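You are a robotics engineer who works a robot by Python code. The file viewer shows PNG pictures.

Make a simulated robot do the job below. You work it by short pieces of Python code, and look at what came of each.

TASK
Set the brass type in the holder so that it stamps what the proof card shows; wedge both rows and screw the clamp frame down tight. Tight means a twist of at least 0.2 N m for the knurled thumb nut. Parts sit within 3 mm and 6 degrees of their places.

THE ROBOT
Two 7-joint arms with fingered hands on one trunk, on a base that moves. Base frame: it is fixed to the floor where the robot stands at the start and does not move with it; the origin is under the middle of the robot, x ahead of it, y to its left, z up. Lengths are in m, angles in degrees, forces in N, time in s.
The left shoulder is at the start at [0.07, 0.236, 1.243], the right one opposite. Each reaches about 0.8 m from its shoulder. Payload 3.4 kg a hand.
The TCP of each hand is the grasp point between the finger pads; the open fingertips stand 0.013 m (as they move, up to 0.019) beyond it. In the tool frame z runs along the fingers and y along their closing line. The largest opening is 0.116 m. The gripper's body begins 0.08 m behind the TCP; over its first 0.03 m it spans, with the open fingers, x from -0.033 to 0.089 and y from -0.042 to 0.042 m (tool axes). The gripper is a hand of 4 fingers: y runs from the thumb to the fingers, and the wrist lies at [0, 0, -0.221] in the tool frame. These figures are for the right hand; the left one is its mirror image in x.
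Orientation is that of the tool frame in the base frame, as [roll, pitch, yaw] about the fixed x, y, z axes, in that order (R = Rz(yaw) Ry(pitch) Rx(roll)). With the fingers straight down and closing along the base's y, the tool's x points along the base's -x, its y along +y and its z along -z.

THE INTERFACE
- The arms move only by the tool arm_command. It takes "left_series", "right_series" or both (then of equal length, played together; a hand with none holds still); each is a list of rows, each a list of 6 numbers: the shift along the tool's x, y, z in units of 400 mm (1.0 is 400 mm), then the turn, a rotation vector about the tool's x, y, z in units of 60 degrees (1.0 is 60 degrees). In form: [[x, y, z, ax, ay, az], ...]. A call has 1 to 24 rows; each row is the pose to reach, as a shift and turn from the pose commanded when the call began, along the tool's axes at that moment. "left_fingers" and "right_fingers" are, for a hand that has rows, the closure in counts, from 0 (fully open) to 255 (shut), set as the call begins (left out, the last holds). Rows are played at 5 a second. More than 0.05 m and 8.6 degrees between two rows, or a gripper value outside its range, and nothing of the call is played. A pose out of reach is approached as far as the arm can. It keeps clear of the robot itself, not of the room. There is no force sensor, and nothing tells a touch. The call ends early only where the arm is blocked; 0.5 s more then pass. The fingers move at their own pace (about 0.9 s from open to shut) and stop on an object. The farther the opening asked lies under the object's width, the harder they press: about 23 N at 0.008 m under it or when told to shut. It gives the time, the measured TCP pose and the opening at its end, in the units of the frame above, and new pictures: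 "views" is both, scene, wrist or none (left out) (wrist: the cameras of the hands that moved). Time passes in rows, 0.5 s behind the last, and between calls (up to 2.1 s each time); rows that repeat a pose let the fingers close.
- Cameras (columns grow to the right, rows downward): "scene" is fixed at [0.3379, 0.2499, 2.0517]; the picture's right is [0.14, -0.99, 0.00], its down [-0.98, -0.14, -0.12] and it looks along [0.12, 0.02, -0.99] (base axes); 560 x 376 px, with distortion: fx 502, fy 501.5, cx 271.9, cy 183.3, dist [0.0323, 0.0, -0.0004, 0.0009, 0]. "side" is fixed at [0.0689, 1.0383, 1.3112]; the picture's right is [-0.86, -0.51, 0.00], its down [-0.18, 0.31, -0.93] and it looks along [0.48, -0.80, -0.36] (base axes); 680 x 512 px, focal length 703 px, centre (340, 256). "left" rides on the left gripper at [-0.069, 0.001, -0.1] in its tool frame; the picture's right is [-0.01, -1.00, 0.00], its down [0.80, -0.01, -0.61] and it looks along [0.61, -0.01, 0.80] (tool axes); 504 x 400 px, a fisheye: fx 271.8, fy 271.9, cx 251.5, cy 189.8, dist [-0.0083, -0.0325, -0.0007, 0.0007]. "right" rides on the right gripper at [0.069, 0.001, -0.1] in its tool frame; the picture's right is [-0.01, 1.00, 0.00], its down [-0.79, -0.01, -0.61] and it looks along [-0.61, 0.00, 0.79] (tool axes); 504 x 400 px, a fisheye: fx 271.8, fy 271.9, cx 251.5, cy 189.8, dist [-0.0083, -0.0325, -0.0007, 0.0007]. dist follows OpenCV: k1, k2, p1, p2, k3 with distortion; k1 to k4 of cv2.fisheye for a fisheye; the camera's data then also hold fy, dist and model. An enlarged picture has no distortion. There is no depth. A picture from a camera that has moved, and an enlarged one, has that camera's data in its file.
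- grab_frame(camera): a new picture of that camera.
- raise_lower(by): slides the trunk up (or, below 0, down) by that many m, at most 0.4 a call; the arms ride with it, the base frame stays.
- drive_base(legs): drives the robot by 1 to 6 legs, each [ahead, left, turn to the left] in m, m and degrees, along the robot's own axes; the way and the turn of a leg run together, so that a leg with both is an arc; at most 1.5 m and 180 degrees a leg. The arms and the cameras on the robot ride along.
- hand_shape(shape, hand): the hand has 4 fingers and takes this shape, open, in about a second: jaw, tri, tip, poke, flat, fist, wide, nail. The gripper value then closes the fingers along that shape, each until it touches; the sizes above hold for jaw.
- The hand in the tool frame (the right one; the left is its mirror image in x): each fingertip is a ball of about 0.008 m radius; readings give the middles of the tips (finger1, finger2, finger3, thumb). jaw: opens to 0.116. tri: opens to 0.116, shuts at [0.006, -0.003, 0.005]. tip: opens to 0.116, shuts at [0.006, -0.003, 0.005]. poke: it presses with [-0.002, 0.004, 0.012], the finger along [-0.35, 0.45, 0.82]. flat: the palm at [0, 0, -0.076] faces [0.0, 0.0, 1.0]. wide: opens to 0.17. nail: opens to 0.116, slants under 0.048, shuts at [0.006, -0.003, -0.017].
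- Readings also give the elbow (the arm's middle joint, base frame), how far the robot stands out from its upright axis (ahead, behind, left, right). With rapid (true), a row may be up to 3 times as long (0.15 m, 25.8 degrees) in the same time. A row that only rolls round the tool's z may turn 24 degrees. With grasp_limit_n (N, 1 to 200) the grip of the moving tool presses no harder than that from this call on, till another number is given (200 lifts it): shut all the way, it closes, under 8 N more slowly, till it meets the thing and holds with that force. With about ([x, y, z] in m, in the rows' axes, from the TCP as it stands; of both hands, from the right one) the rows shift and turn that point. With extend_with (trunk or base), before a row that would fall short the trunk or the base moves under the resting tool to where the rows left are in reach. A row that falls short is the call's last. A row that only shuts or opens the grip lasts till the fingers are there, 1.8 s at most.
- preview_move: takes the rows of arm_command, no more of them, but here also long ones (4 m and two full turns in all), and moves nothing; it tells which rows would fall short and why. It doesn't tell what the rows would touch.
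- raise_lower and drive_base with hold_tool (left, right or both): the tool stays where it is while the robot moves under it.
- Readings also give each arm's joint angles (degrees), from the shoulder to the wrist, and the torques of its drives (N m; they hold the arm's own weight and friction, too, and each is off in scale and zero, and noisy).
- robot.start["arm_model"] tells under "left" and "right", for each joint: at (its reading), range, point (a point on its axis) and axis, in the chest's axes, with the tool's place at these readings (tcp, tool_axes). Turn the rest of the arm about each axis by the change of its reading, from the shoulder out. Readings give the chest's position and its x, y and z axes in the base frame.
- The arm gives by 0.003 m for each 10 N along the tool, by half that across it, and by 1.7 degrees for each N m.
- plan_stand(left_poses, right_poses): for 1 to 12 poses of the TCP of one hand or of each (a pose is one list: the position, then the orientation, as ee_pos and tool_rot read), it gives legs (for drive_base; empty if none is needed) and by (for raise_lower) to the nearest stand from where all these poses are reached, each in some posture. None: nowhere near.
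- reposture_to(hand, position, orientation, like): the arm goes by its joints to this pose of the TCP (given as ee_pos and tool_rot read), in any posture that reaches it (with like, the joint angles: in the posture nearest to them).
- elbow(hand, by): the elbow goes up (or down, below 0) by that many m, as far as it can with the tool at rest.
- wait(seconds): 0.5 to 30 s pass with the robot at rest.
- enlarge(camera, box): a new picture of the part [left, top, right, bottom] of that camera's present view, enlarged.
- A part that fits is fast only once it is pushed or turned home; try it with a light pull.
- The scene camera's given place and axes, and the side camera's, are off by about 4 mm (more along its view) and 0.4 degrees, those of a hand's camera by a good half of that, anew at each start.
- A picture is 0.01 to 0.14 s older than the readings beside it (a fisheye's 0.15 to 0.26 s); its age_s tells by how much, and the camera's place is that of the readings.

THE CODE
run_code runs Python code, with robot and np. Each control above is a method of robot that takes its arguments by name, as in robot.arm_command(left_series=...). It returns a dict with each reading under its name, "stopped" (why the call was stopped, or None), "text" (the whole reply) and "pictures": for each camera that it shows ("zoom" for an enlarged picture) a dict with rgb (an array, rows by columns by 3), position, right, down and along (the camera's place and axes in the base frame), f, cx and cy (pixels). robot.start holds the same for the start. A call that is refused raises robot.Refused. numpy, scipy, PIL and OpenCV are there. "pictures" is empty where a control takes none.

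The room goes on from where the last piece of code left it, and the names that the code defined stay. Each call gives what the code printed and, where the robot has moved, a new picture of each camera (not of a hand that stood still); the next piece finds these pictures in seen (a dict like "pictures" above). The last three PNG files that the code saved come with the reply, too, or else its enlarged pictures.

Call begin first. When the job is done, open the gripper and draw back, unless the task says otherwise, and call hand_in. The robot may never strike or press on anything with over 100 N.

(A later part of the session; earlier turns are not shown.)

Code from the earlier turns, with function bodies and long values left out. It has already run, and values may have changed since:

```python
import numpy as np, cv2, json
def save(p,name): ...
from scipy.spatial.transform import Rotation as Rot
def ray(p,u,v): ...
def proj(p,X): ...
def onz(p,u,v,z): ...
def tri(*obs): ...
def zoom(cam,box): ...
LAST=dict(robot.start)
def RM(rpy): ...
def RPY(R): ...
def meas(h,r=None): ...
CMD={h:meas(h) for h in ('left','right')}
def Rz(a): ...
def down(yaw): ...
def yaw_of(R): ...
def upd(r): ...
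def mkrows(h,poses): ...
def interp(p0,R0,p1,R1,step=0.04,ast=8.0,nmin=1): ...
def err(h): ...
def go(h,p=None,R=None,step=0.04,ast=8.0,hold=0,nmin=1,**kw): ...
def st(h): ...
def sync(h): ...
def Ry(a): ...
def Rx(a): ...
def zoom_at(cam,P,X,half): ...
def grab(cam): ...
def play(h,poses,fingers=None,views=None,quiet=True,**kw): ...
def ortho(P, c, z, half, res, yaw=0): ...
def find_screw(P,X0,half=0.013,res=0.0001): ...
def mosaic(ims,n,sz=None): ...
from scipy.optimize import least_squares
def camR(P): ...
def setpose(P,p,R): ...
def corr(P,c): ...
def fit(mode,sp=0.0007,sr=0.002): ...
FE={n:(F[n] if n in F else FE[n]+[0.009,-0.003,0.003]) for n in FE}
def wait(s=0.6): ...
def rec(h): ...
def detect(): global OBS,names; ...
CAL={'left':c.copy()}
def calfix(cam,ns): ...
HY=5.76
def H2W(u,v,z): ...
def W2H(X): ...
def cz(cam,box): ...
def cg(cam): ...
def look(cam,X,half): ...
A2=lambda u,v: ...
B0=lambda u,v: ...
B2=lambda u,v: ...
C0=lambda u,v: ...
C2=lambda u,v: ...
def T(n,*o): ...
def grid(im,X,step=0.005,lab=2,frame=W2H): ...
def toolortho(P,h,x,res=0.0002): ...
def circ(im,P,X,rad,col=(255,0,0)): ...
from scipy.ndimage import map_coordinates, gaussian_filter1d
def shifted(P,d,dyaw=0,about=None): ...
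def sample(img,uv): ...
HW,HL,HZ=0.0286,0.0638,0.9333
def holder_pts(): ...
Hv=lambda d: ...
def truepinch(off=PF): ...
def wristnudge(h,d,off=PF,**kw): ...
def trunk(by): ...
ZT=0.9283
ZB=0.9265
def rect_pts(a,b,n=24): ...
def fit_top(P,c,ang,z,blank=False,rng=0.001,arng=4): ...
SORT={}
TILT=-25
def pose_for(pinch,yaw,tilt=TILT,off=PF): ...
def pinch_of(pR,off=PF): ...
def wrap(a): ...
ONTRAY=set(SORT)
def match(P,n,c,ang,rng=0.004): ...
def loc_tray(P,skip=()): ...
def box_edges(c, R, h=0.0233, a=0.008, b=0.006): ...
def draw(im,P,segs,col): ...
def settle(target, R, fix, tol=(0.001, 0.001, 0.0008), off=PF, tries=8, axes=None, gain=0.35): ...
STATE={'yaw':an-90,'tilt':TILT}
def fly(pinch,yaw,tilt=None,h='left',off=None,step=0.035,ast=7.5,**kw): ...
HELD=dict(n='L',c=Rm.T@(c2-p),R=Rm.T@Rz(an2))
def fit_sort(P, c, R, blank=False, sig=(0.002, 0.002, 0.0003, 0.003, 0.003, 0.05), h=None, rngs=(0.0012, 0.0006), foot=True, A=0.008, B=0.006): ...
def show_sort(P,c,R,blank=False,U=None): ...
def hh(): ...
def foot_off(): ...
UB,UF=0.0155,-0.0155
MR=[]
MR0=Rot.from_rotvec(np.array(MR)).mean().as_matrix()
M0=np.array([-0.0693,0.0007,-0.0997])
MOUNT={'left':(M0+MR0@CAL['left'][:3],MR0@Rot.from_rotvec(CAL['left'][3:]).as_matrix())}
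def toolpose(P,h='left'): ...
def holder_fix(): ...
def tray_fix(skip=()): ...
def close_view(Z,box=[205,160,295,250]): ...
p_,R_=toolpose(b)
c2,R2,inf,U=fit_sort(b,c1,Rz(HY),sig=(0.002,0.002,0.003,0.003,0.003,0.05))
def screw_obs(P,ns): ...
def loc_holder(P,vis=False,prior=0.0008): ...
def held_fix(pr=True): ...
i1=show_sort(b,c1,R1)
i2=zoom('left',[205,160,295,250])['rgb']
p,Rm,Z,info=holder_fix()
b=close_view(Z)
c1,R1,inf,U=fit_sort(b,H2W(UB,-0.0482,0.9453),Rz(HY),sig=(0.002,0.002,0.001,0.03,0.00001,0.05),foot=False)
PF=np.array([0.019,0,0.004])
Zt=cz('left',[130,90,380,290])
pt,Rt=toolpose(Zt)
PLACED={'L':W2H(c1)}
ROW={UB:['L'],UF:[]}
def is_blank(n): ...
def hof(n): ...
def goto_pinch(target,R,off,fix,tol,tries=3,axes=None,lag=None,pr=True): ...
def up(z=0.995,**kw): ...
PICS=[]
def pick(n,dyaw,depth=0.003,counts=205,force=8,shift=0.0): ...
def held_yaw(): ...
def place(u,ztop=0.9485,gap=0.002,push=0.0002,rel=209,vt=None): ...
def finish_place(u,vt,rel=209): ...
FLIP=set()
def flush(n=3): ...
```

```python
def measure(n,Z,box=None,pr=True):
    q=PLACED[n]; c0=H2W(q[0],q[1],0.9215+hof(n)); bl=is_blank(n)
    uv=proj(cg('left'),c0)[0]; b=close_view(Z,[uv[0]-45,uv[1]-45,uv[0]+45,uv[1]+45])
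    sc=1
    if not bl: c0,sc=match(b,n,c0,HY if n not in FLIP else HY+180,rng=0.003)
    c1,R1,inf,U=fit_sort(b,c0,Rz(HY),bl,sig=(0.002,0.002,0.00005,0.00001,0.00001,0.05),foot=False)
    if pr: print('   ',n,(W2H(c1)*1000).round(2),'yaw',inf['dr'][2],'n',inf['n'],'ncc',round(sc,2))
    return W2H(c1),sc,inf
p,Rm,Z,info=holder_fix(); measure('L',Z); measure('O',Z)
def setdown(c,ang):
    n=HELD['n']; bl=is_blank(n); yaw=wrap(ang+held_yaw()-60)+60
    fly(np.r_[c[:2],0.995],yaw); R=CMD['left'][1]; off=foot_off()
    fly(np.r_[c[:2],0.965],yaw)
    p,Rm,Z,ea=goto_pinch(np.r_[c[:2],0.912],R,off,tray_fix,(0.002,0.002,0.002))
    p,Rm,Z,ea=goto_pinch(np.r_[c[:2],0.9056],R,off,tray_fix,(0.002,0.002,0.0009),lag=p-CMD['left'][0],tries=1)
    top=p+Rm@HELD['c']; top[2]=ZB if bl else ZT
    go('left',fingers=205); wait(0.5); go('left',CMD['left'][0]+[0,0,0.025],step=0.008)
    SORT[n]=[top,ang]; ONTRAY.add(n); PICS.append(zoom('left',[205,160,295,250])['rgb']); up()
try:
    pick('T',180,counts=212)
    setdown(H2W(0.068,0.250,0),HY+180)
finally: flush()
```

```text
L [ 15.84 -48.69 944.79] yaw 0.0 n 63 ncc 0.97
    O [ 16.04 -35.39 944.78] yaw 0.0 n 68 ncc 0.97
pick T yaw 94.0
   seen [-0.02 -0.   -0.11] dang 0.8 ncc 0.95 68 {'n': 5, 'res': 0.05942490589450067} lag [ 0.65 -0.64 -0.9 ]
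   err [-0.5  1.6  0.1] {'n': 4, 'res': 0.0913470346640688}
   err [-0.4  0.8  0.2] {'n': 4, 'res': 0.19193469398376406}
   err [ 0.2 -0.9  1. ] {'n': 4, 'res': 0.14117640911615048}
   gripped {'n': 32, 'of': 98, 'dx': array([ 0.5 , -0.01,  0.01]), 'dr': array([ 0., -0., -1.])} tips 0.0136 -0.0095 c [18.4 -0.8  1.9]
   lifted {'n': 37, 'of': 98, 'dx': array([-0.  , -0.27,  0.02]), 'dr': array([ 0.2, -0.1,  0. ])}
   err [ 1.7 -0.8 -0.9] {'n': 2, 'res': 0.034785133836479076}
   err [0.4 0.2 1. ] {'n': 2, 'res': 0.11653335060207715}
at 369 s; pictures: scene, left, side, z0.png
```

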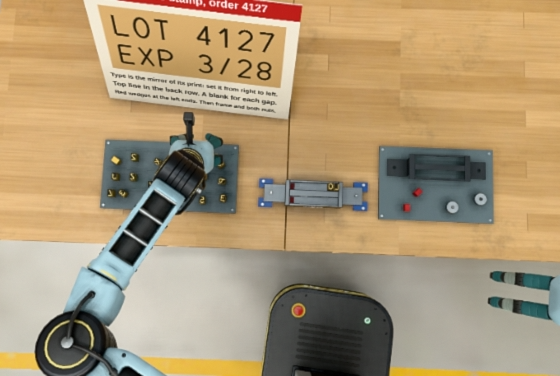

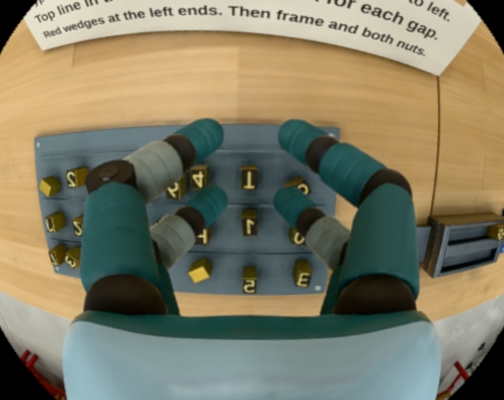

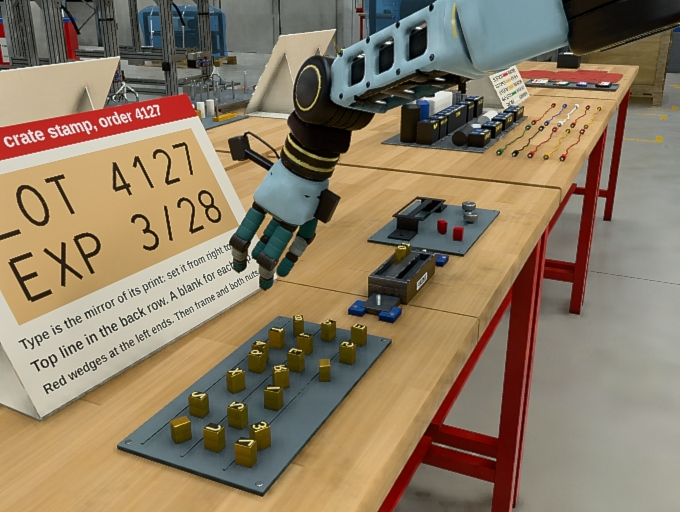

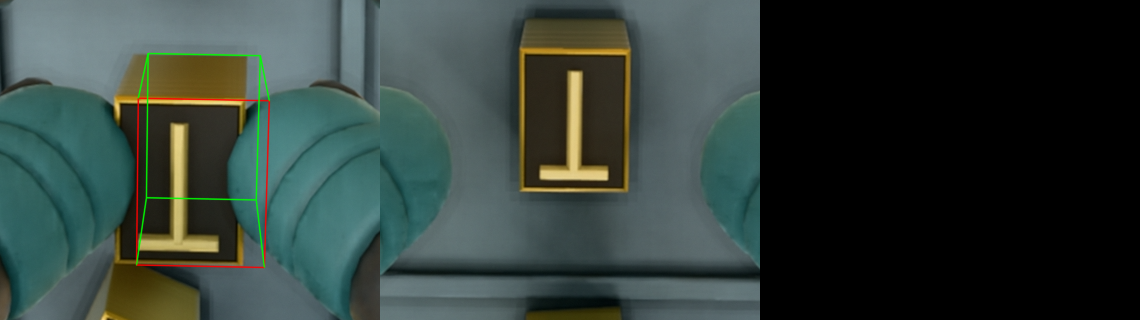

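```python
def goto_pinch(target,R,off,fix,tol,tries=3,axes=None,lag=None,pr=True):
    A=np.eye(3) if axes is None else axes
    aim=np.array(target)-R@off-(0 if lag is None else lag)
    for k in range(tries):
        r=go('left',aim,R,step=0.008)
        if r['bad']: raise RuntimeError('blocked')
        p,Rm,Z,info=fix(); e=p+Rm@off-target; ea=A.T@e
        if np.all(np.abs(ea)<=tol): break
        if np.linalg.norm(e)>0.005: raise RuntimeError('large error')
        aim=aim-0.7*e
    if pr: print('   err',(ea*1000).round(1),'tries',k+1,info)
    return p,Rm,Z,ea
def pick(n,dyaw,depth=0.003,counts=205,force=8,shift=0.0):
    c,an=SORT[n]; bl=is_blank(n)
    yaw=wrap(an+dyaw-60)+60; print('pick',n,'yaw',round(yaw,1))
    up(); fly(np.r_[c[:2],0.995],yaw,TILT,fingers=counts)
    fly(c+[0,0,0.014],yaw,step=0.02)
    p,Rm,Z,info=tray_fix((n,)); b=close_view(Z)
    if not bl: c0,sc=match(b,n,np.r_[c[:2],0.9288],an,rng=0.004); c0[2]=c[2]
    else: c0,sc=c,1
    c1,R1,inf,U=fit_sort(b,c0,Rz(an),bl,sig=(0.002,0.002,0.0001,1e-5,1e-5,0.05),foot=bl,rngs=(0.002,0.001,0.0006) if bl else (0.0012,0.0006))
    an1=an+inf['dr'][2]; print('   seen',Hv(c1-c),'dang',inf['dr'][2],'ncc',round(sc,2),inf['n'],info['n'],'lag',Hv(p-CMD['left'][0]))
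    if sc<0.8 or inf['n']<40 or np.linalg.norm(c1-c)>0.004: 
        PICS.append(show_sort(b,c1,R1,bl,U)); raise RuntimeError('sort not where expected')
    SORT[n]=[c1,an1]
    yaw+=an1-an; R=down(yaw)@Ry(TILT); STATE['yaw']=yaw
    p,Rm,Z,ea=goto_pinch(c1-[0,0,depth]+R[:,1]*shift,R,PF,tray_fix,(0.001,0.0009,0.0006),axes=Rz(an1),lag=0.7*(p-CMD['left'][0]),tries=5)
    go('left',fingers=255,grasp_limit_n=force)
    p,Rm,Z,info=tray_fix((n,)); b=close_view(Z); ft=LAST['left_fingertips']; ym=(ft[1][1]+ft[2][1])/2
    c0=c1+Rm[:,1]*(ym-(Rm.T@(c1-p))[1])
    if not bl: c0,sc=match(b,n,np.r_[c0[:2],0.9288],an1,rng=0.003); c0[2]=c[2]
    c2,R2,inf,U=fit_sort(b,c0,Rz(an1),bl,sig=(0.0005,0.002,0.0001,0.01,0.003,0.05))
    HELD.update(n=n,c=Rm.T@(c2-p),R=Rm.T@R2); ONTRAY.discard(n)
    print('   gripped n',inf['n'],inf['dx'],inf['dr'],'ncc',round(sc,2),'tips mid',round(ym*1000,1),'c',(HELD['c']*1000).round(1))
    go('left',CMD['left'][0]+[0,0,0.03],step=0.008); wait(0.5)
    b=cz('left',[205,160,295,250]); p,Rm=toolpose(b)
    c3,R3,inf,U=fit_sort(b,p+Rm@HELD['c'],Rm@HELD['R'],bl,sig=(0.002,0.002,0.0003,0.03,0.01,0.05))
    print('   lifted n',inf['n'],inf['dx'],inf['dr']); PICS.append(show_sort(b,c3,R3,bl))
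    if inf['n']<(25 if bl else 45) or np.abs(inf['dx']).max()>0.8 or abs(ym-HELD['c'][1])>0.0015: raise RuntimeError('grip doubtful')
    HELD.update(c=Rm.T@(c3-p),R=Rm.T@R3)
    up()
V0=-0.0484
def place(u,ztop=0.9485,gap=0.0022,push=0.0004,rel=209,ua=None):
    n=HELD['n']; bl=is_blank(n); h=hof(n); k=len(ROW[u]); ua=u+0.0002 if ua is None else ua
    vt=V0+0.012*k; vi=(max(vt,PLACED[ROW[u][-1]][1]+0.012) if k else vt)+gap
    yaw=HY+held_yaw(); print('place',n,'yaw',round(yaw-HY,1),'v',round(vt*1000,1),'in at',round(vi*1000,1))
    fly(H2W(ua,vi,0.995),yaw); R=CMD['left'][1]; off=foot_off()
    fly(H2W(ua,vi,0.974),yaw)
    p,Rm,Z,ea=goto_pinch(H2W(ua,vi,0.950),R,off,holder_fix,(0.0007,0.0007,0.002),axes=Rz(HY))
    p,Rm,Z,ea=goto_pinch(H2W(ua,vi,0.9362),R,off,holder_fix,(0.0003,0.001,0.001),axes=Rz(HY),lag=p-CMD['left'][0],tries=6)
    lag0=p-CMD['left'][0]; zf=ztop-h
    for z1 in ([0.9315,zf] if zf<0.9305 else [zf]):
        zc=W2H(p+Rm@off)[2]
        go('left',CMD['left'][0]+[0,0,z1-zc],step=0.003)
        p,Rm,b,c1,R1,inf=held_fix()
        if (p-CMD['left'][0]-lag0)[2]>0.0018 or abs(inf['dx'][1])>0.6 or c1[2]-h>z1+0.0018:
            PICS.append(show_sort(b,c1,R1,bl)); raise RuntimeError('did not go in freely')
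    slide(u,vt,push,c1,rel)
def slide(u,vt,push,c1,rel):
    go('left',CMD['left'][0]+Rz(HY)@[0,vt-push-W2H(c1)[1],0],nmin=3); p,Rm,b,c1,R1,inf=held_fix()
    if W2H(c1)[1]>vt+0.0004:
        go('left',CMD['left'][0]+Rz(HY)@[0,vt-push-W2H(c1)[1],0],nmin=2); p,Rm,b,c1,R1,inf=held_fix()
    PICS.append(show_sort(b,c1,R1,is_blank(HELD['n'])))
    finish_place(u,W2H(c1)[1],rel)
def finish_place(u,vt,rel=209):
    n=HELD['n']; bl=is_blank(n); h=hof(n)
    go('left',fingers=rel); wait(0.5)
    go('left',CMD['left'][0]+[0,0,0.025],step=0.008); p,Rm,Z,info=holder_fix()
    PLACED[n]=np.array([u,vt,0.9215+h]); ROW[u].append(n)
    PICS.append(zoom('left',[190,140,310,260])['rgb'])
    for m in ROW[u][-2:]:
        q,sc,inf=measure(m,Z)
        if sc>0.8 and inf['n']>25: PLACED[m]=q
        elif m==n and not bl: raise RuntimeError('check the sort')
    up()
PLACED['O'][1]=-0.0354
try:
    pick('T',-90); place(UB)
finally: flush()
```

```text
pick T yaw 95.8
   seen [ 0.1   0.96 -0.11] dang 0.3 ncc 0.96 68 7 lag [2.32 1.09 2.  ]
   err [0.8 0.8 0.3] tries 4 {'n': 7, 'res': 2.1564515896375647}
   gripped n 35 [-0.07 -0.01 -0.03] [ 0.5  0.  -0.2] ncc 0.93 tips mid -0.3 c [17.7  0.2  1.5]
   lifted n 51 [ 0.01  0.06 -0.19] [0.1 0.1 0.1]
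place T yaw -90.3 v -24.4 in at -21.2
   err [-0.3 -0.2 -0.1] tries 3 {'n': 72.0, 'nend': 228.0}
   err [-0.1  0.2  0.1] tries 3 {'n': 87.0, 'nend': 234.0}
   foot [ 16.  -21.5 931.6] top [ 16.2 -21.3 954.9] rpy [-0.6  0.5 -0.3] inhand n 48 [ 0.02  0.06 -0.23] [-1.6 -0.  -0.1] lag [-0.18 -0.26  0.48] 94.0 239.0
   foot [ 15.8 -20.3 926. ] top [ 16.  -20.7 949.3] rpy [ 0.9  0.4 -0.2] inhand n 49 [-0.06  0.03 -0.24] [-0.1  0.  -0.1] lag [-0.33  0.4   1.54] 79.0 226.0
   foot [ 16.6 -23.9 924.8] top [ 16.8 -24.5 948.1] rpy [ 1.5  0.5 -0. ] inhand n 36 [ 0.56  0.17 -0.64] [ 0.5 -0.   0.2] lag [-0.14  0.6   0.74] 65.0 213.0
    O [ 15.89 -36.32 944.79] yaw -0.5 n 59 ncc 0.97
    T [ 15.9  -24.25 944.78] yaw 0.3 n 68 ncc 0.97
at 405 s; pictures: scene, left, side, z0.png
```

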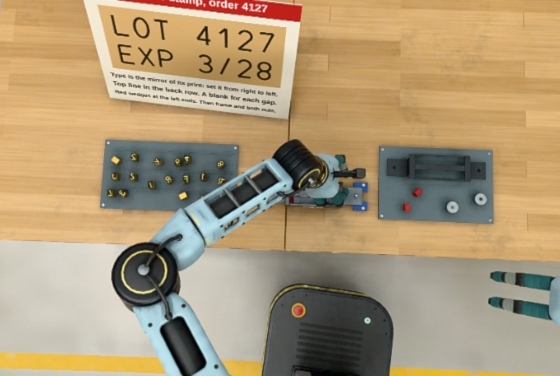

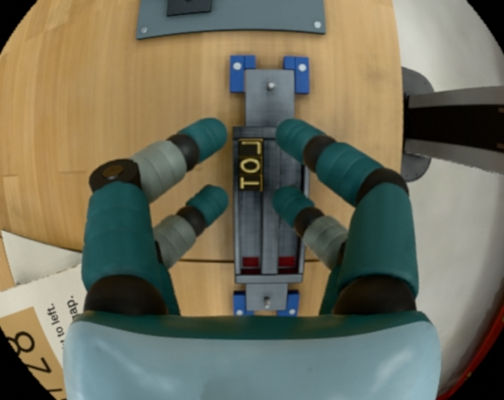

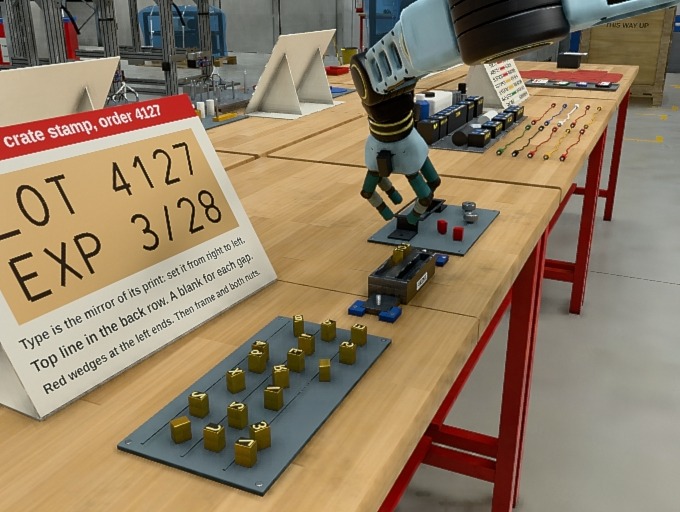

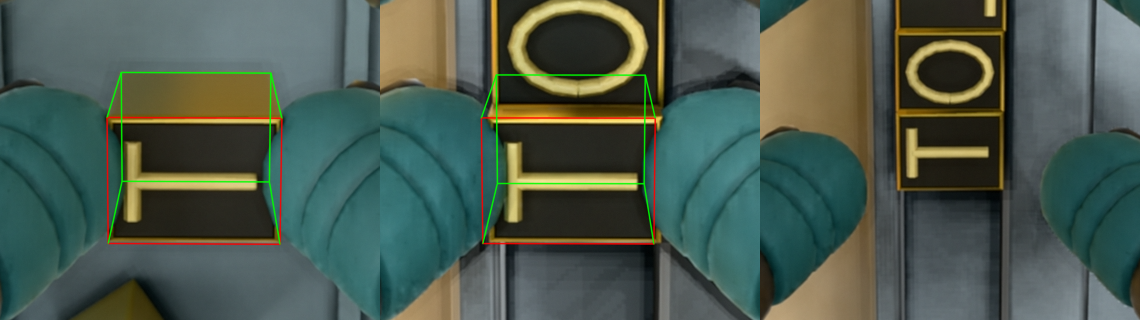

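```python
def survey(update=True):
    wait(0.5); S1=cz('scene',[100,135,175,215]); S2=cz('scene',[165,135,245,215]); out=[]
    for n in sorted(ONTRAY):
        c,an=SORT[n]; S=S1 if W2H(c)[1]>0.32 else S2
        best=max(((match(S,n,c,an+da,rng=0.005),da) for da in (-12,-8,-4,0,4,8,12)),key=lambda t:t[0][1])
        (X,sc),da=best
        d=Hv(X-c)
        if np.abs(d).max()>0.4 or da or sc<0.9: out.append((n,d[:2],da,round(sc,2)))
        if update and sc>0.9 and (np.abs(d).max()>0.4 or da): SORT[n]=[X,an+da]
    print('moved/unseen:',out)
    a,X1=ortho(S1,[0.455,0.575],0.929,(0.07,0.075),0.0003,HY); b,X2=ortho(S2,[0.47,0.426],0.929,(0.07,0.075),0.0003,HY)
    return np.hstack([grid(a,X1,0.01),grid(b,X2,0.01)])
fly(H2W(-0.08,-0.02,1.02),STATE['yaw'])
save(survey(),'z0.png')
```

```text
moved/unseen: [('1', array([-2., -0.]), -4, 0.99)]
at 407 s; pictures: scene, left, side, z0.png
```

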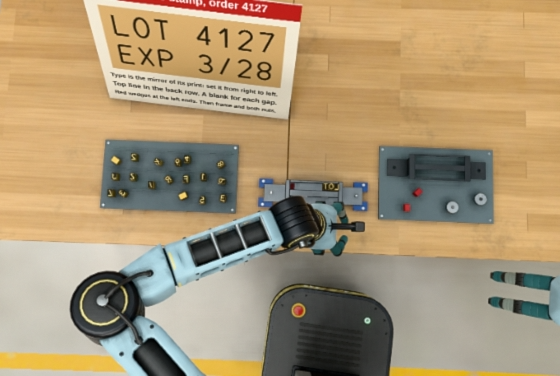

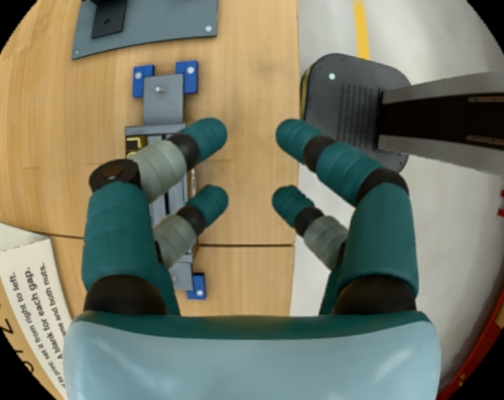

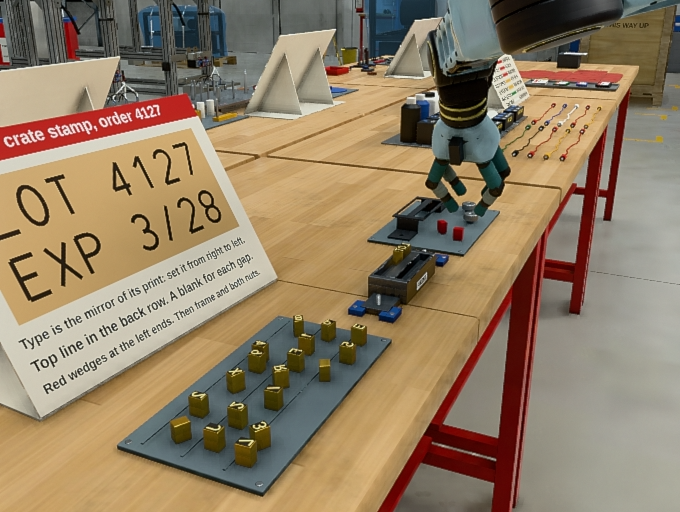

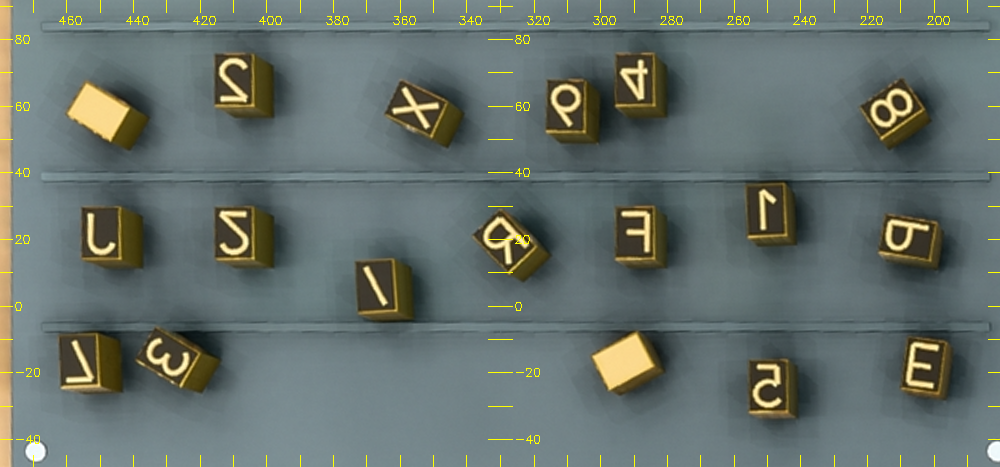

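```python
def finger_spheres(gap,gap_other=None):
    out=[]
    for x,g in ((0.019,gap),(-0.019,gap if gap_other is None else gap_other)):
        for s in (1,-1):
            tip=np.array([x,s*(g/2+0.008),0.0045]); dip=tip+[0,s*0.0095,-0.015]; pip=dip+[0,s*0.014,-0.024]
            for t in np.linspace(0,1,6): out.append((tip+(dip-tip)*t,0.008+0.0005*min(1,3*t)))
            for t in np.linspace(0.3,1,5): out.append((dip+(pip-dip)*t,0.0095))
            out.append((tip+[0,s*0.003,0.0055],0.003))
    return np.array([o[0] for o in out]),np.array([o[1] for o in out])
def box_dist(X,c,ang,h,a=0.008,b=0.006):
    q=(X-c)@Rz(ang); q[:,2]+=h/2; d=np.abs(q)-[a,b,h/2]
    return np.linalg.norm(np.maximum(d,0),axis=1)+np.minimum(d.max(1),0)
def clear_pick(n,dyaw,counts=205,shift=0,gone=(),depth=0.003,tilt=None):
    c,an=SORT[n]; R=down(an+dyaw)@Ry(TILT if tilt is None else tilt); p=c-[0,0,depth]+R[:,1]*shift-R@PF
    S,r=finger_spheres(0.1158*(1-counts/255)); X=p+S@R.T
    return sorted((round(float((box_dist(X,SORT[m][0],SORT[m][1],hof(m))-r).min()*1000),1),m) for m in ONTRAY if m!=n and m not in gone)[:2]
gone=[]
for n in ['b2','4','1','2a','7','E','X','P','b1','3','/','2b','8']:
    print(n,[(dy,round(wrap(SORT[n][1]+dy-60)+60),clear_pick(n,dy,gone=gone)) for dy in (90,-90)]); gone.append(n)
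```

```text
b2 [(90, 34, [(2.8, 'F'), (3.9, 'R')]), (-90, 214, [(5.0, '5'), (10.1, 'F')])]
4 [(90, -84, [(4.6, 'F'), (6.2, '9')]), (-90, 96, [(4.7, 'F'), (7.1, '9')])]
1 [(90, 96, [(5.4, 'F'), (10.3, '5')]), (-90, -84, [(4.6, '8'), (6.1, 'P')])]
2a [(90, 96, [(4.6, '2b'), (6.7, 'b1')]), (-90, -84, [(4.7, '2b'), (10.5, 'X')])]
7 [(90, -82, [(0.0, 'J'), (8.2, '2b')]), (-90, 98, [(-1.5, 'J'), (16.6, '3')])]
E [(90, -92, [(-0.7, 'P'), (26.3, '5')]), (-90, 88, [(1.0, 'P'), (5.1, '5')])]
X [(90, -20, [(7.2, 'R'), (10.9, '9')]), (-90, 160, [(5.7, '9'), (8.4, '/')])]
P [(90, 176, [(8.3, '5'), (18.8, '8')]), (-90, -4, [(4.6, '8'), (27.7, '5')])]
b1 [(90, 156, [(2.8, 'J'), (13.7, '2b')]), (-90, -24, [(9.4, '2b'), (10.2, 'J')])]
3 [(90, 154, [(4.7, 'J'), (27.1, '/')]), (-90, -26, [(9.6, '2b'), (10.6, 'J')])]
/ [(90, 100, [(4.6, '2b'), (20.4, 'R')]), (-90, -80, [(4.7, 'R'), (22.0, '2b')])]
2b [(90, -83, [(26.5, 'J'), (34.5, 'R')]), (-90, 97, [(8.7, 'J'), (61.9, 'R')])]
8 [(90, 40, [(40.3, '5'), (41.9, 'F')]), (-90, 220, [(35.1, 'F'), (41.2, '5')])]
at 407 s; pictures: none, as the robot has not moved
```

```python
try:
    pick('b2',90); place(UB,ztop=0.948)
finally: flush()
```

```text
pick b2 yaw 34.1
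   seen [0.23 0.28 0.03] dang -0.5 ncc 1 48 5 lag [1.99 0.36 1.13]
   err [0.1 0.3 0.2] tries 2 {'n': 5, 'res': 0.10390486879052752}
   gripped n 19 [-0.02  0.08 -0.01] [ 0.  -0.   0.3] ncc 1 tips mid 0.3 c [17.9  0.3  1.3]
   lifted n 32 [ 0.07  0.13 -0.17] [-2.2  0.  -0.6]
place b2 yaw 90.1 v -12.4 in at -10.0
   err [ 0.6 -0.4  0.9] tries 3 {'n': 91.0, 'nend': 439.0}
   err [-0.3  0.1 -0. ] tries 2 {'n': 99.0, 'nend': 443.0}
   foot [ 15.4  -9.8 931.8] top [ 15.4  -9.1 953.2] rpy [-1.9 -0.1 -0. ] inhand n 17 [-0.14  0.2   0.03] [-0.  -0.   0.3] lag [ 0.75 -0.24  0.49] 95.0 341.0
   foot [ 15.2  -9.8 926.6] top [ 15.1  -8.9 948. ] rpy [-2.5 -0.1  0. ] inhand n 20 [ 0.38 -0.01  0.14] [-0.5 -0.   0.3] lag [-0.03  0.24  0.39] 98.0 244.0
   foot [ 15.3 -12.9 927.1] top [ 15.3 -12.2 948.6] rpy [-1.9  0.2  0. ] inhand n 19 [0.08 0.42 0.2 ] [0.  0.  0.3] lag [0.51 0.39 0.9 ] 94.0 339.0
    T [ 16.08 -24.92 944.81] yaw 0.5 n 56 ncc 0.96
    b2 [ 15.83 -12.2  943.  ] yaw 0.6 n 20 ncc 1
at 438 s; pictures: scene, left, side, z0.png
```

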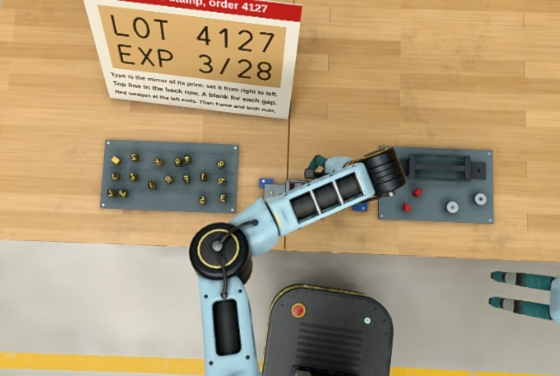

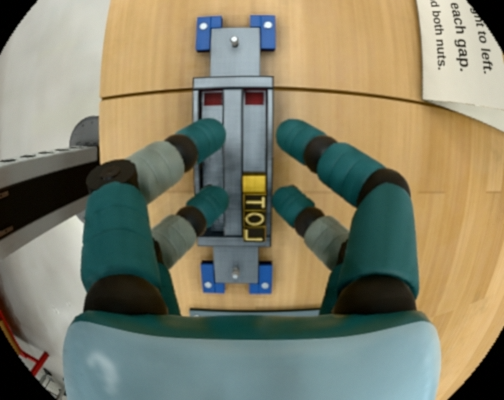

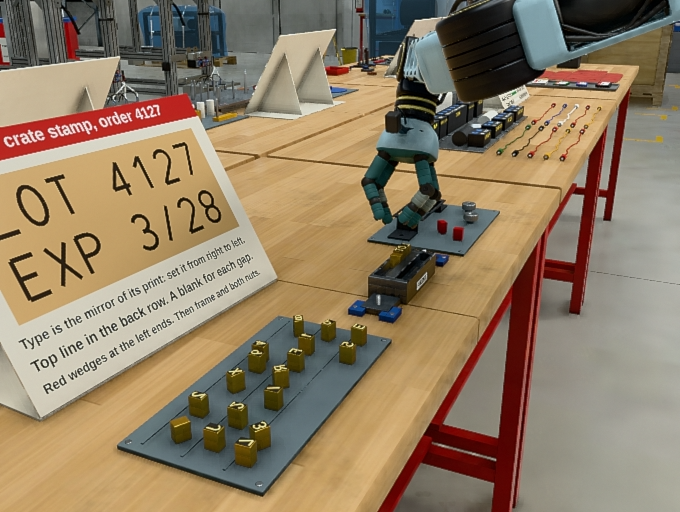

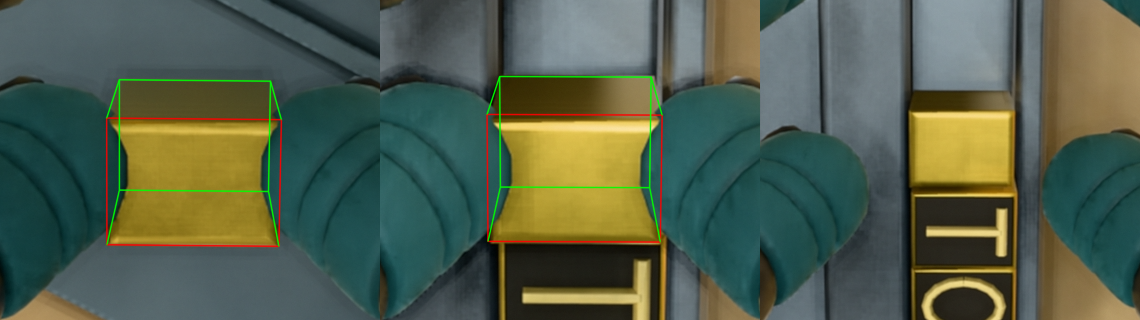

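```python
try:
    pick('4',-90); place(UB)
    pick('1',90); place(UB)
finally: flush()
```

```text
pick 4 yaw 95.7
   seen [ 0.05 -0.19 -0.06] dang 0.0 ncc 0.96 68 4 lag [ 2.57 -1.77 -2.2 ]
   err [ 0.5 -0.7 -0.3] tries 1 {'n': 7, 'res': 0.15535669085919857}
   gripped n 51 [ 0.04  0.11 -0.02] [ 0.1 -0.  -0.4] ncc 0.95 tips mid 1.1 c [18.8  1.4  0.4]
   lifted n 59 [-0.01  0.06 -0.21] [0.1 0.4 0.1]
place 4 yaw -90.0 v -0.4 in at 2.0
   err [-0.8  0.8  0.1] tries 3 {'n': 96.0, 'nend': 444.0}
   err [-0.2 -0.4  0.3] tries 1 {'n': 102.0, 'nend': 245.0}
   foot [ 15.8  -0.1 932.2] top [ 16.1   1.3 955.4] rpy [-3.5  0.8 -0.1] inhand n 46 [ 0.09 -0.22  0.71] [-3.6 -0.   0.1] lag [ 0.23 -0.28  0.92] 104.0 248.0
   foot [ 15.8  -1.7 927.3] top [ 16.1   0.6 950.5] rpy [-5.5  0.7 -0. ] inhand n 42 [ 0.08 -0.67  2.32] [-5.6 -0.   0.3] lag [ 0.17 -0.55  0.63] 103.0 245.0
Traceback (most recent call last):
  File "code36", line 3, in <module>
    pick('4',-90); place(UB)
                   ~~~~~^^^^
  File "code32", line 58, in place
    PICS.append(show_sort(b,c1,R1,bl)); raise RuntimeError('did not go in freely')
                                        ^^^^^^^^^^^^^^^^^^^^^^^^^^^^^^^^^^^^^^^^^^
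RuntimeError: did not go in freely
at 463 s; pictures: scene, left, side, z0.png
```

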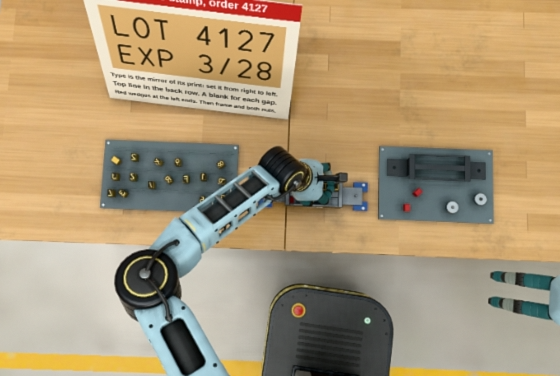

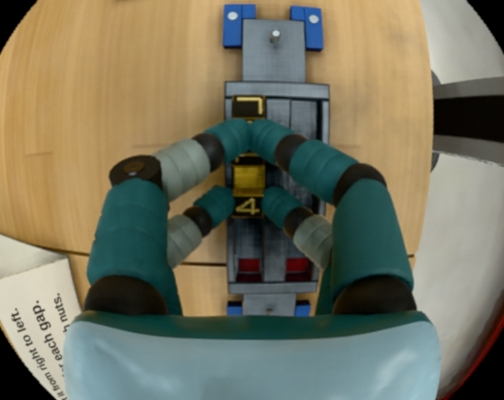

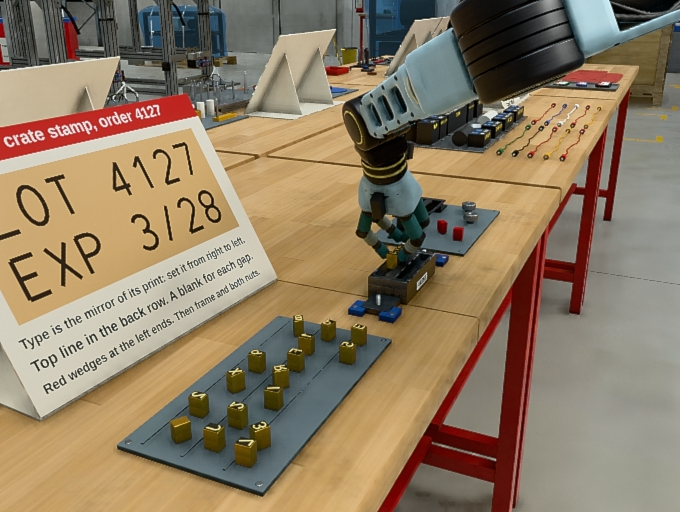

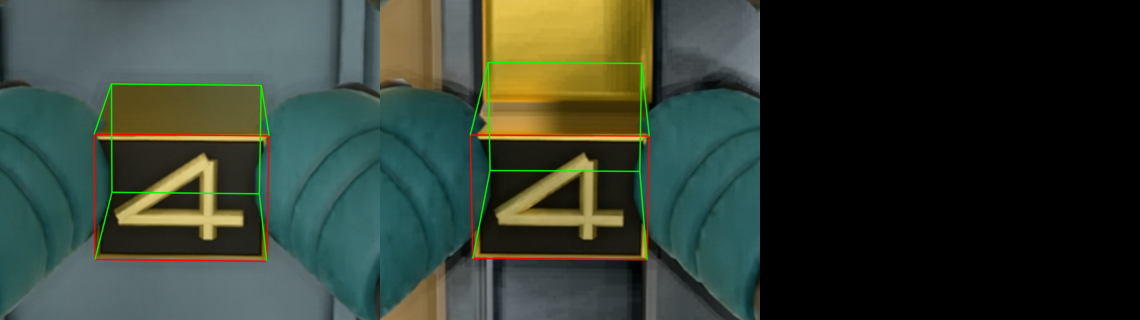

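```python
def held_fix(pr=True):
    p,Rm,Z,info=holder_fix(); b=close_view(Z); bl=HELD['n'][0]=='b'
    c0=p+Rm@HELD['c']; R0=Rm@HELD['R']; ft=bool(W2H(Z['position'])[1]>W2H(c0)[1])
    c1,R1,inf,U=fit_sort(b,c0,R0,bl,sig=(0.001,0.002,0.0005,0.03 if ft else 1e-5,0.00001,0.05),rngs=(0.001,0.0006),foot=ft)
    f_=c1-R1[:,2]*hh()
    if pr: print('   foot',(W2H(f_)*1000).round(1),'top',(W2H(c1)*1000).round(1),'rpy',RPY(Rz(-HY)@R1).round(1),'inhand n',inf['n'],inf['dx'],'lag',Hv(p-CMD['left'][0]))
    return p,Rm,b,c1,R1,inf
try:
    p,Rm,b,c1,R1,inf=held_fix(); slide(UB,V0+0.048,0.0004,c1,209)
    pick('1',90); place(UB)
finally: flush()
```

```text
foot [ 15.7   1.4 924.1] top [ 16.    1.4 947.4] rpy [ 0.1  0.7 -0.3] inhand n 37 [ 0.04  0.19 -0.78] lag [ 0.16 -0.58  0.65]
   foot [ 15.9  -0.6 925.1] top [ 16.2  -0.6 948.4] rpy [ 0.1  0.7 -0.3] inhand n 37 [-0.02  0.1  -0.16] lag [ 0.45 -0.31  0.99]
    b2 [ 15.35 -12.2  943.05] yaw 0.0 n 37 ncc 1
    4 [ 15.69   0.07 944.78] yaw -0.3 n 68 ncc 0.96
pick 1 yaw 95.8
   seen [ 0.02 -0.22 -0.11] dang 2.3 ncc 0.95 68 6 lag [2.05 0.02 1.82]
   err [ 0.9  0.5 -0.6] tries 2 {'n': 6, 'res': 0.18087483709655627}
   gripped n 59 [ 0.03 -0.07  0.01] [ 0.8 -0.   0.2] ncc 0.96 tips mid -1.0 c [18.5 -0.9  0.4]
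   lifted n 68 [0.01 0.01 0.02] [-0.   0.6 -0.2]
place 1 yaw 89.6 v 11.6 in at 14.3
   err [ 0.7  0.6 -0.4] tries 2 {'n': 96.0, 'nend': 238.0}
   err [ 0.2  0.1 -0.4] tries 1 {'n': 95.0, 'nend': 234.0}
   foot [ 16.2  13.5 932. ] top [ 16.4  13.2 955.3] rpy [0.9 0.6 0.1] inhand n 60 [ 0.06 -0.07 -0.22] lag [1.75 1.26 0.16]
   foot [ 15.9  12.5 925.3] top [ 16.2  12.1 948.6] rpy [ 0.9  0.7 -0.2] inhand n 57 [ 0.09 -0.04 -0.08] lag [1.51 0.13 0.35]
   foot [ 15.2  12.1 926.6] top [ 15.5  11.5 949.9] rpy [ 1.4  0.7 -0. ] inhand n 60 [ 0.09 -0.08 -0.12] lag [0.84 0.5  1.64]
    4 [ 16.01  -0.19 944.81] yaw 0.2 n 59 ncc 0.97
    1 [ 15.62  13.47 944.79] yaw -0.5 n 68 ncc 0.98
at 499 s; pictures: scene, left, side, z0.png
```

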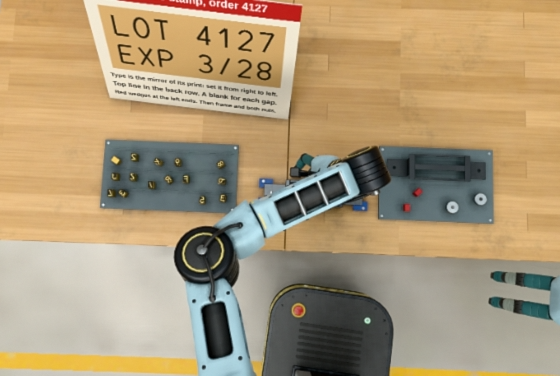

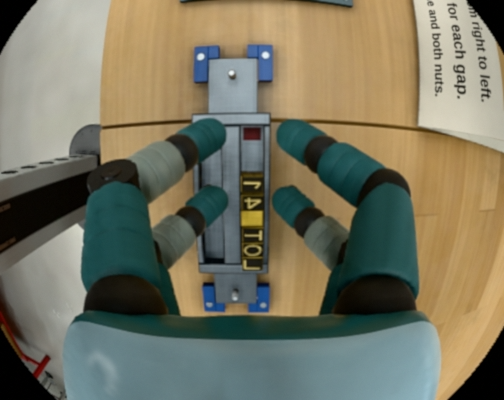

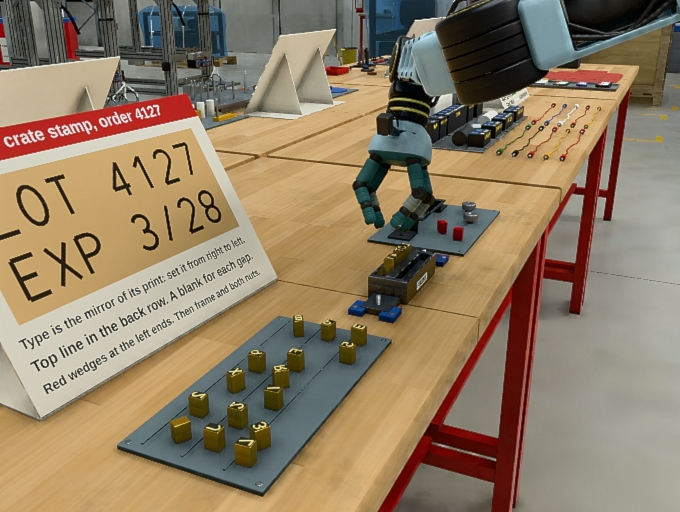

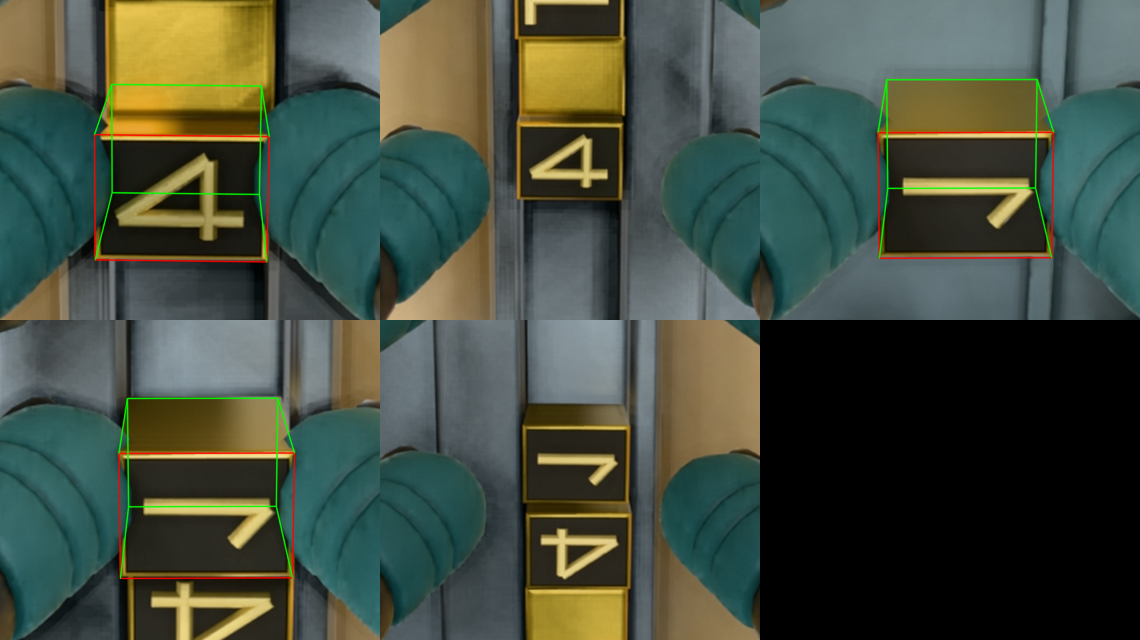

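```python
try:
    pick('2a',90); place(UB,ztop=0.9478)
    print(clear_pick('7',-90,212,0.0008),clear_pick('7',-90,212,-0.0008))
    sh=max((0.0007,-0.0007),key=lambda s:clear_pick('7',-90,212,s)[0][0])
    pick('7',-90,counts=212,shift=sh); place(UB,ztop=0.9478)
finally: flush()
```

```text
pick 2a yaw 96.0
   seen [ 0.13 -0.32 -0.1 ] dang -0.1 ncc 0.94 65 4 lag [ 3.47  0.25 -0.32]
   err [-0.1  0.1 -0.4] tries 2 {'n': 4, 'res': 0.23425034630109032}
   gripped n 50 [ 0.03 -0.1   0.01] [-0.2 -0.   0.4] ncc 0.92 tips mid -0.6 c [18.2 -0.1  0.9]
   lifted n 65 [-0.    0.05  0.15] [-0.2  0.6 -0.1]
place 2a yaw 89.6 v 23.6 in at 27.7
   err [ 0.9  1.  -0.2] tries 3 {'n': 90.0, 'nend': 226.0}
   err [-0.2  0.7  0.1] tries 4 {'n': 81.0, 'nend': 213.0}
   foot [ 15.7  27.9 932.2] top [ 15.8  28.  955.5] rpy [-0.2  0.5  0.3] inhand n 56 [-0.01 -0.07  0.06] lag [ 1.02 -0.1   1.7 ]
   foot [ 16.2  27.  925. ] top [ 16.4  27.1 948.3] rpy [-0.3  0.4  0.2] inhand n 53 [ 0.19 -0.12 -0.03] lag [ 1.31 -0.9   2.24]
   foot [ 16.2  24.2 924.9] top [ 16.4  24.2 948.2] rpy [-0.   0.4  0.4] inhand n 56 [ 0.21 -0.14 -0.01] lag [1.37 0.1  2.11]
   foot [ 15.6  23.3 924.4] top [ 15.8  23.4 947.7] rpy [-0.1  0.5  0.7] inhand n 51 [ 0.24 -0.16 -0.05] lag [0.79 0.34 1.65]
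    1 [ 15.6   11.52 944.81] yaw 0.7 n 56 ncc 0.98
    2a [ 15.63  23.64 944.81] yaw 0.6 n 55 ncc 0.95
[(0.4, 'J'), (15.3, '3')] [(-0.9, 'J'), (15.9, '3')]
pick 7 yaw 98.0
   seen [ 0.2  -0.44 -0.3 ] dang 0.3 ncc 0.95 68 2 lag [ 2.31 -0.56  0.08]
   err [0.3 0.3 0.4] tries 2 {'n': 3, 'res': 0.21028149003082808}
   gripped n 53 [-0.21  0.18 -0.01] [ 0.5  0.4 -1. ] ncc 0.89 tips mid 1.4 c [17.9  1.3  1.7]
   lifted n 61 [ 0.24  0.01 -0.04] [0.2 0.4 0.2]
place 7 yaw -89.5 v 35.6 in at 37.8
   err [-0.2  0.6  1.5] tries 1 {'n': 100.0, 'nend': 333.0}
   err [ 0.1 -0.6 -0.1] tries 3 {'n': 100.0, 'nend': 236.0}
   foot [ 15.2  37.6 931.3] top [ 15.7  37.2 954.6] rpy [ 1.   1.1 -0. ] inhand n 31 [ 0.09  0.22 -1.06] lag [-1.21  0.28  1.22]
   foot [ 15.9  37.3 923.7] top [ 16.4  36.9 947. ] rpy [ 1.   1.1 -0.3] inhand n 31 [-0.23  0.27 -1.14] lag [-0.15 -0.07  1.6 ]
   foot [ 16.   35.7 923.8] top [ 16.5  35.3 947.1] rpy [ 0.9  1.1 -0.2] inhand n 31 [-0.18  0.13 -0.33] lag [-0.15  0.2   0.88]
    2a [ 15.44  23.72 944.78] yaw -0.6 n 61 ncc 0.96
    7 [ 15.74  36.06 944.78] yaw 0.1 n 68 ncc 0.96
at 567 s; pictures: scene, left, side, z0.png
```

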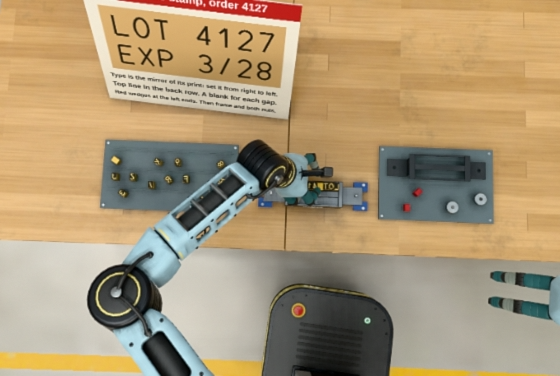

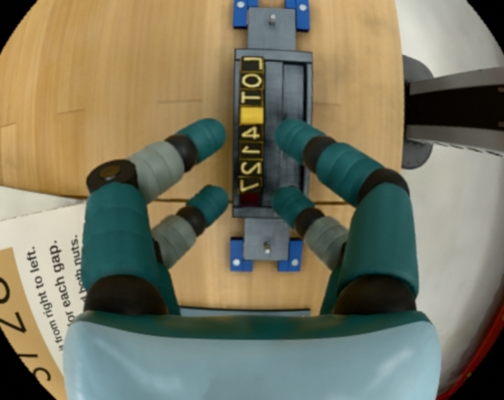

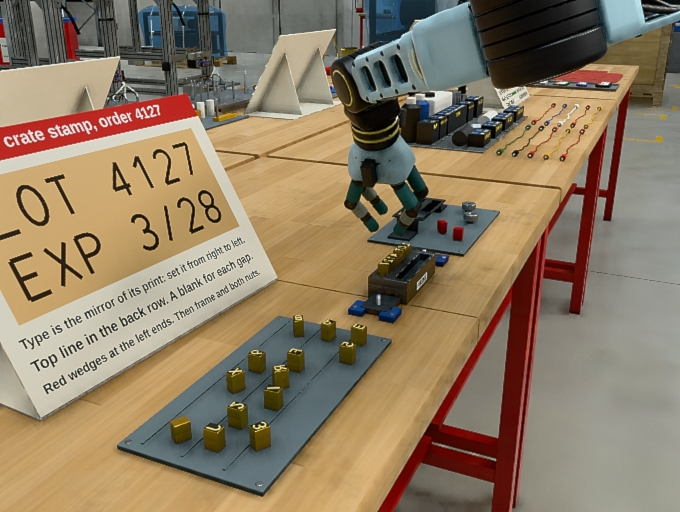

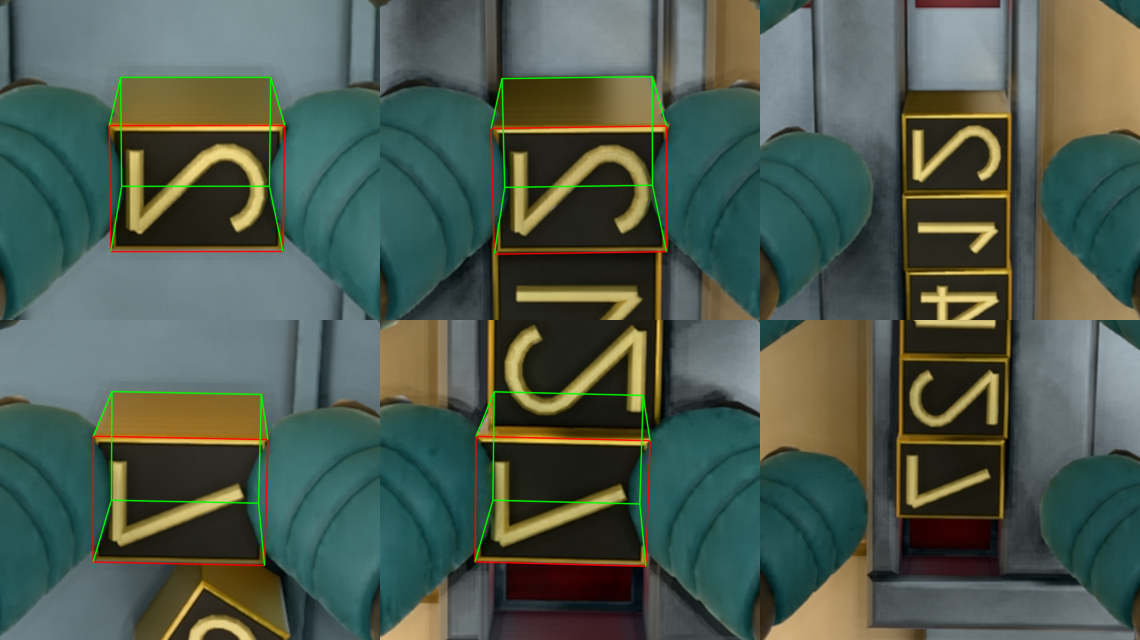

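```python
def clear_place(u,v,ztop,gap,side=90,depth=0.003,du=0):
    R=down(HY+side)@Ry(TILT); p=H2W(u+du,v,ztop-depth)-R@PF
    S,r=finger_spheres(gap,gap if gap>0.015 else -0.004); X=p+S@R.T
    return min((round(float((box_dist(X,H2W(PLACED[m][0],PLACED[m][1],0.9215+hof(m)),HY,hof(m))-r).min()*1000),1),m) for m in ROW[UB])
for zt in (0.948,0.949,0.950,0.951,0.952,0.953,0.954,0.955):
    print(zt,'foot depth',round((0.934-(zt-0.0233))*1000,1),[clear_place(UF,-0.036,zt,g)[0] for g in (0.012,0.016,0.018,0.020)])
for n in ['E','X','P','b1','3','/','2b','8']: print(n,(W2H(SORT[n][0])*1000).round(1),round(SORT[n][1]-HY,1))
print(clear_pick('E',-90,208,0.0005),clear_pick('E',-90,208,-0.0005))
```

```text
0.948 foot depth 9.3 [-0.9, -2.3, -3.2, -4.0]
0.949 foot depth 8.3 [-0.2, -1.8, -2.6, -3.4]
0.95 foot depth 7.3 [0.4, -1.2, -2.0, -2.6]
0.951 foot depth 6.3 [1.0, -0.5, -1.2, -1.9]
0.952 foot depth 5.3 [1.6, 0.2, -0.6, -1.4]
0.953 foot depth 4.3 [2.3, 0.8, -0.0, -0.8]
0.954 foot depth 3.3 [3.0, 1.4, 0.5, -0.5]
0.955 foot depth 2.3 [3.6, 1.7, 0.8, -0.0]
E [-17.6 203.6 928.3] 171.9
X [ 59.6 355.6 928.3] -115.6
P [ 20.9 208.3 928.3] 80.1
b1 [ 58.9 451.3 926.5] 60.0
3 [-14.9 430.1 928.3] 58.7
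/ [  6.4 367.6 928.3] 3.8
2b [ 22.3 410.2 928.3] 180.8
8 [ 59.7 213.  928.3] -56.1
[(2.0, 'P'), (5.1, '5')] [(1.1, 'P'), (4.9, '5')]
at 567 s; pictures: none, as the robot has not moved
```

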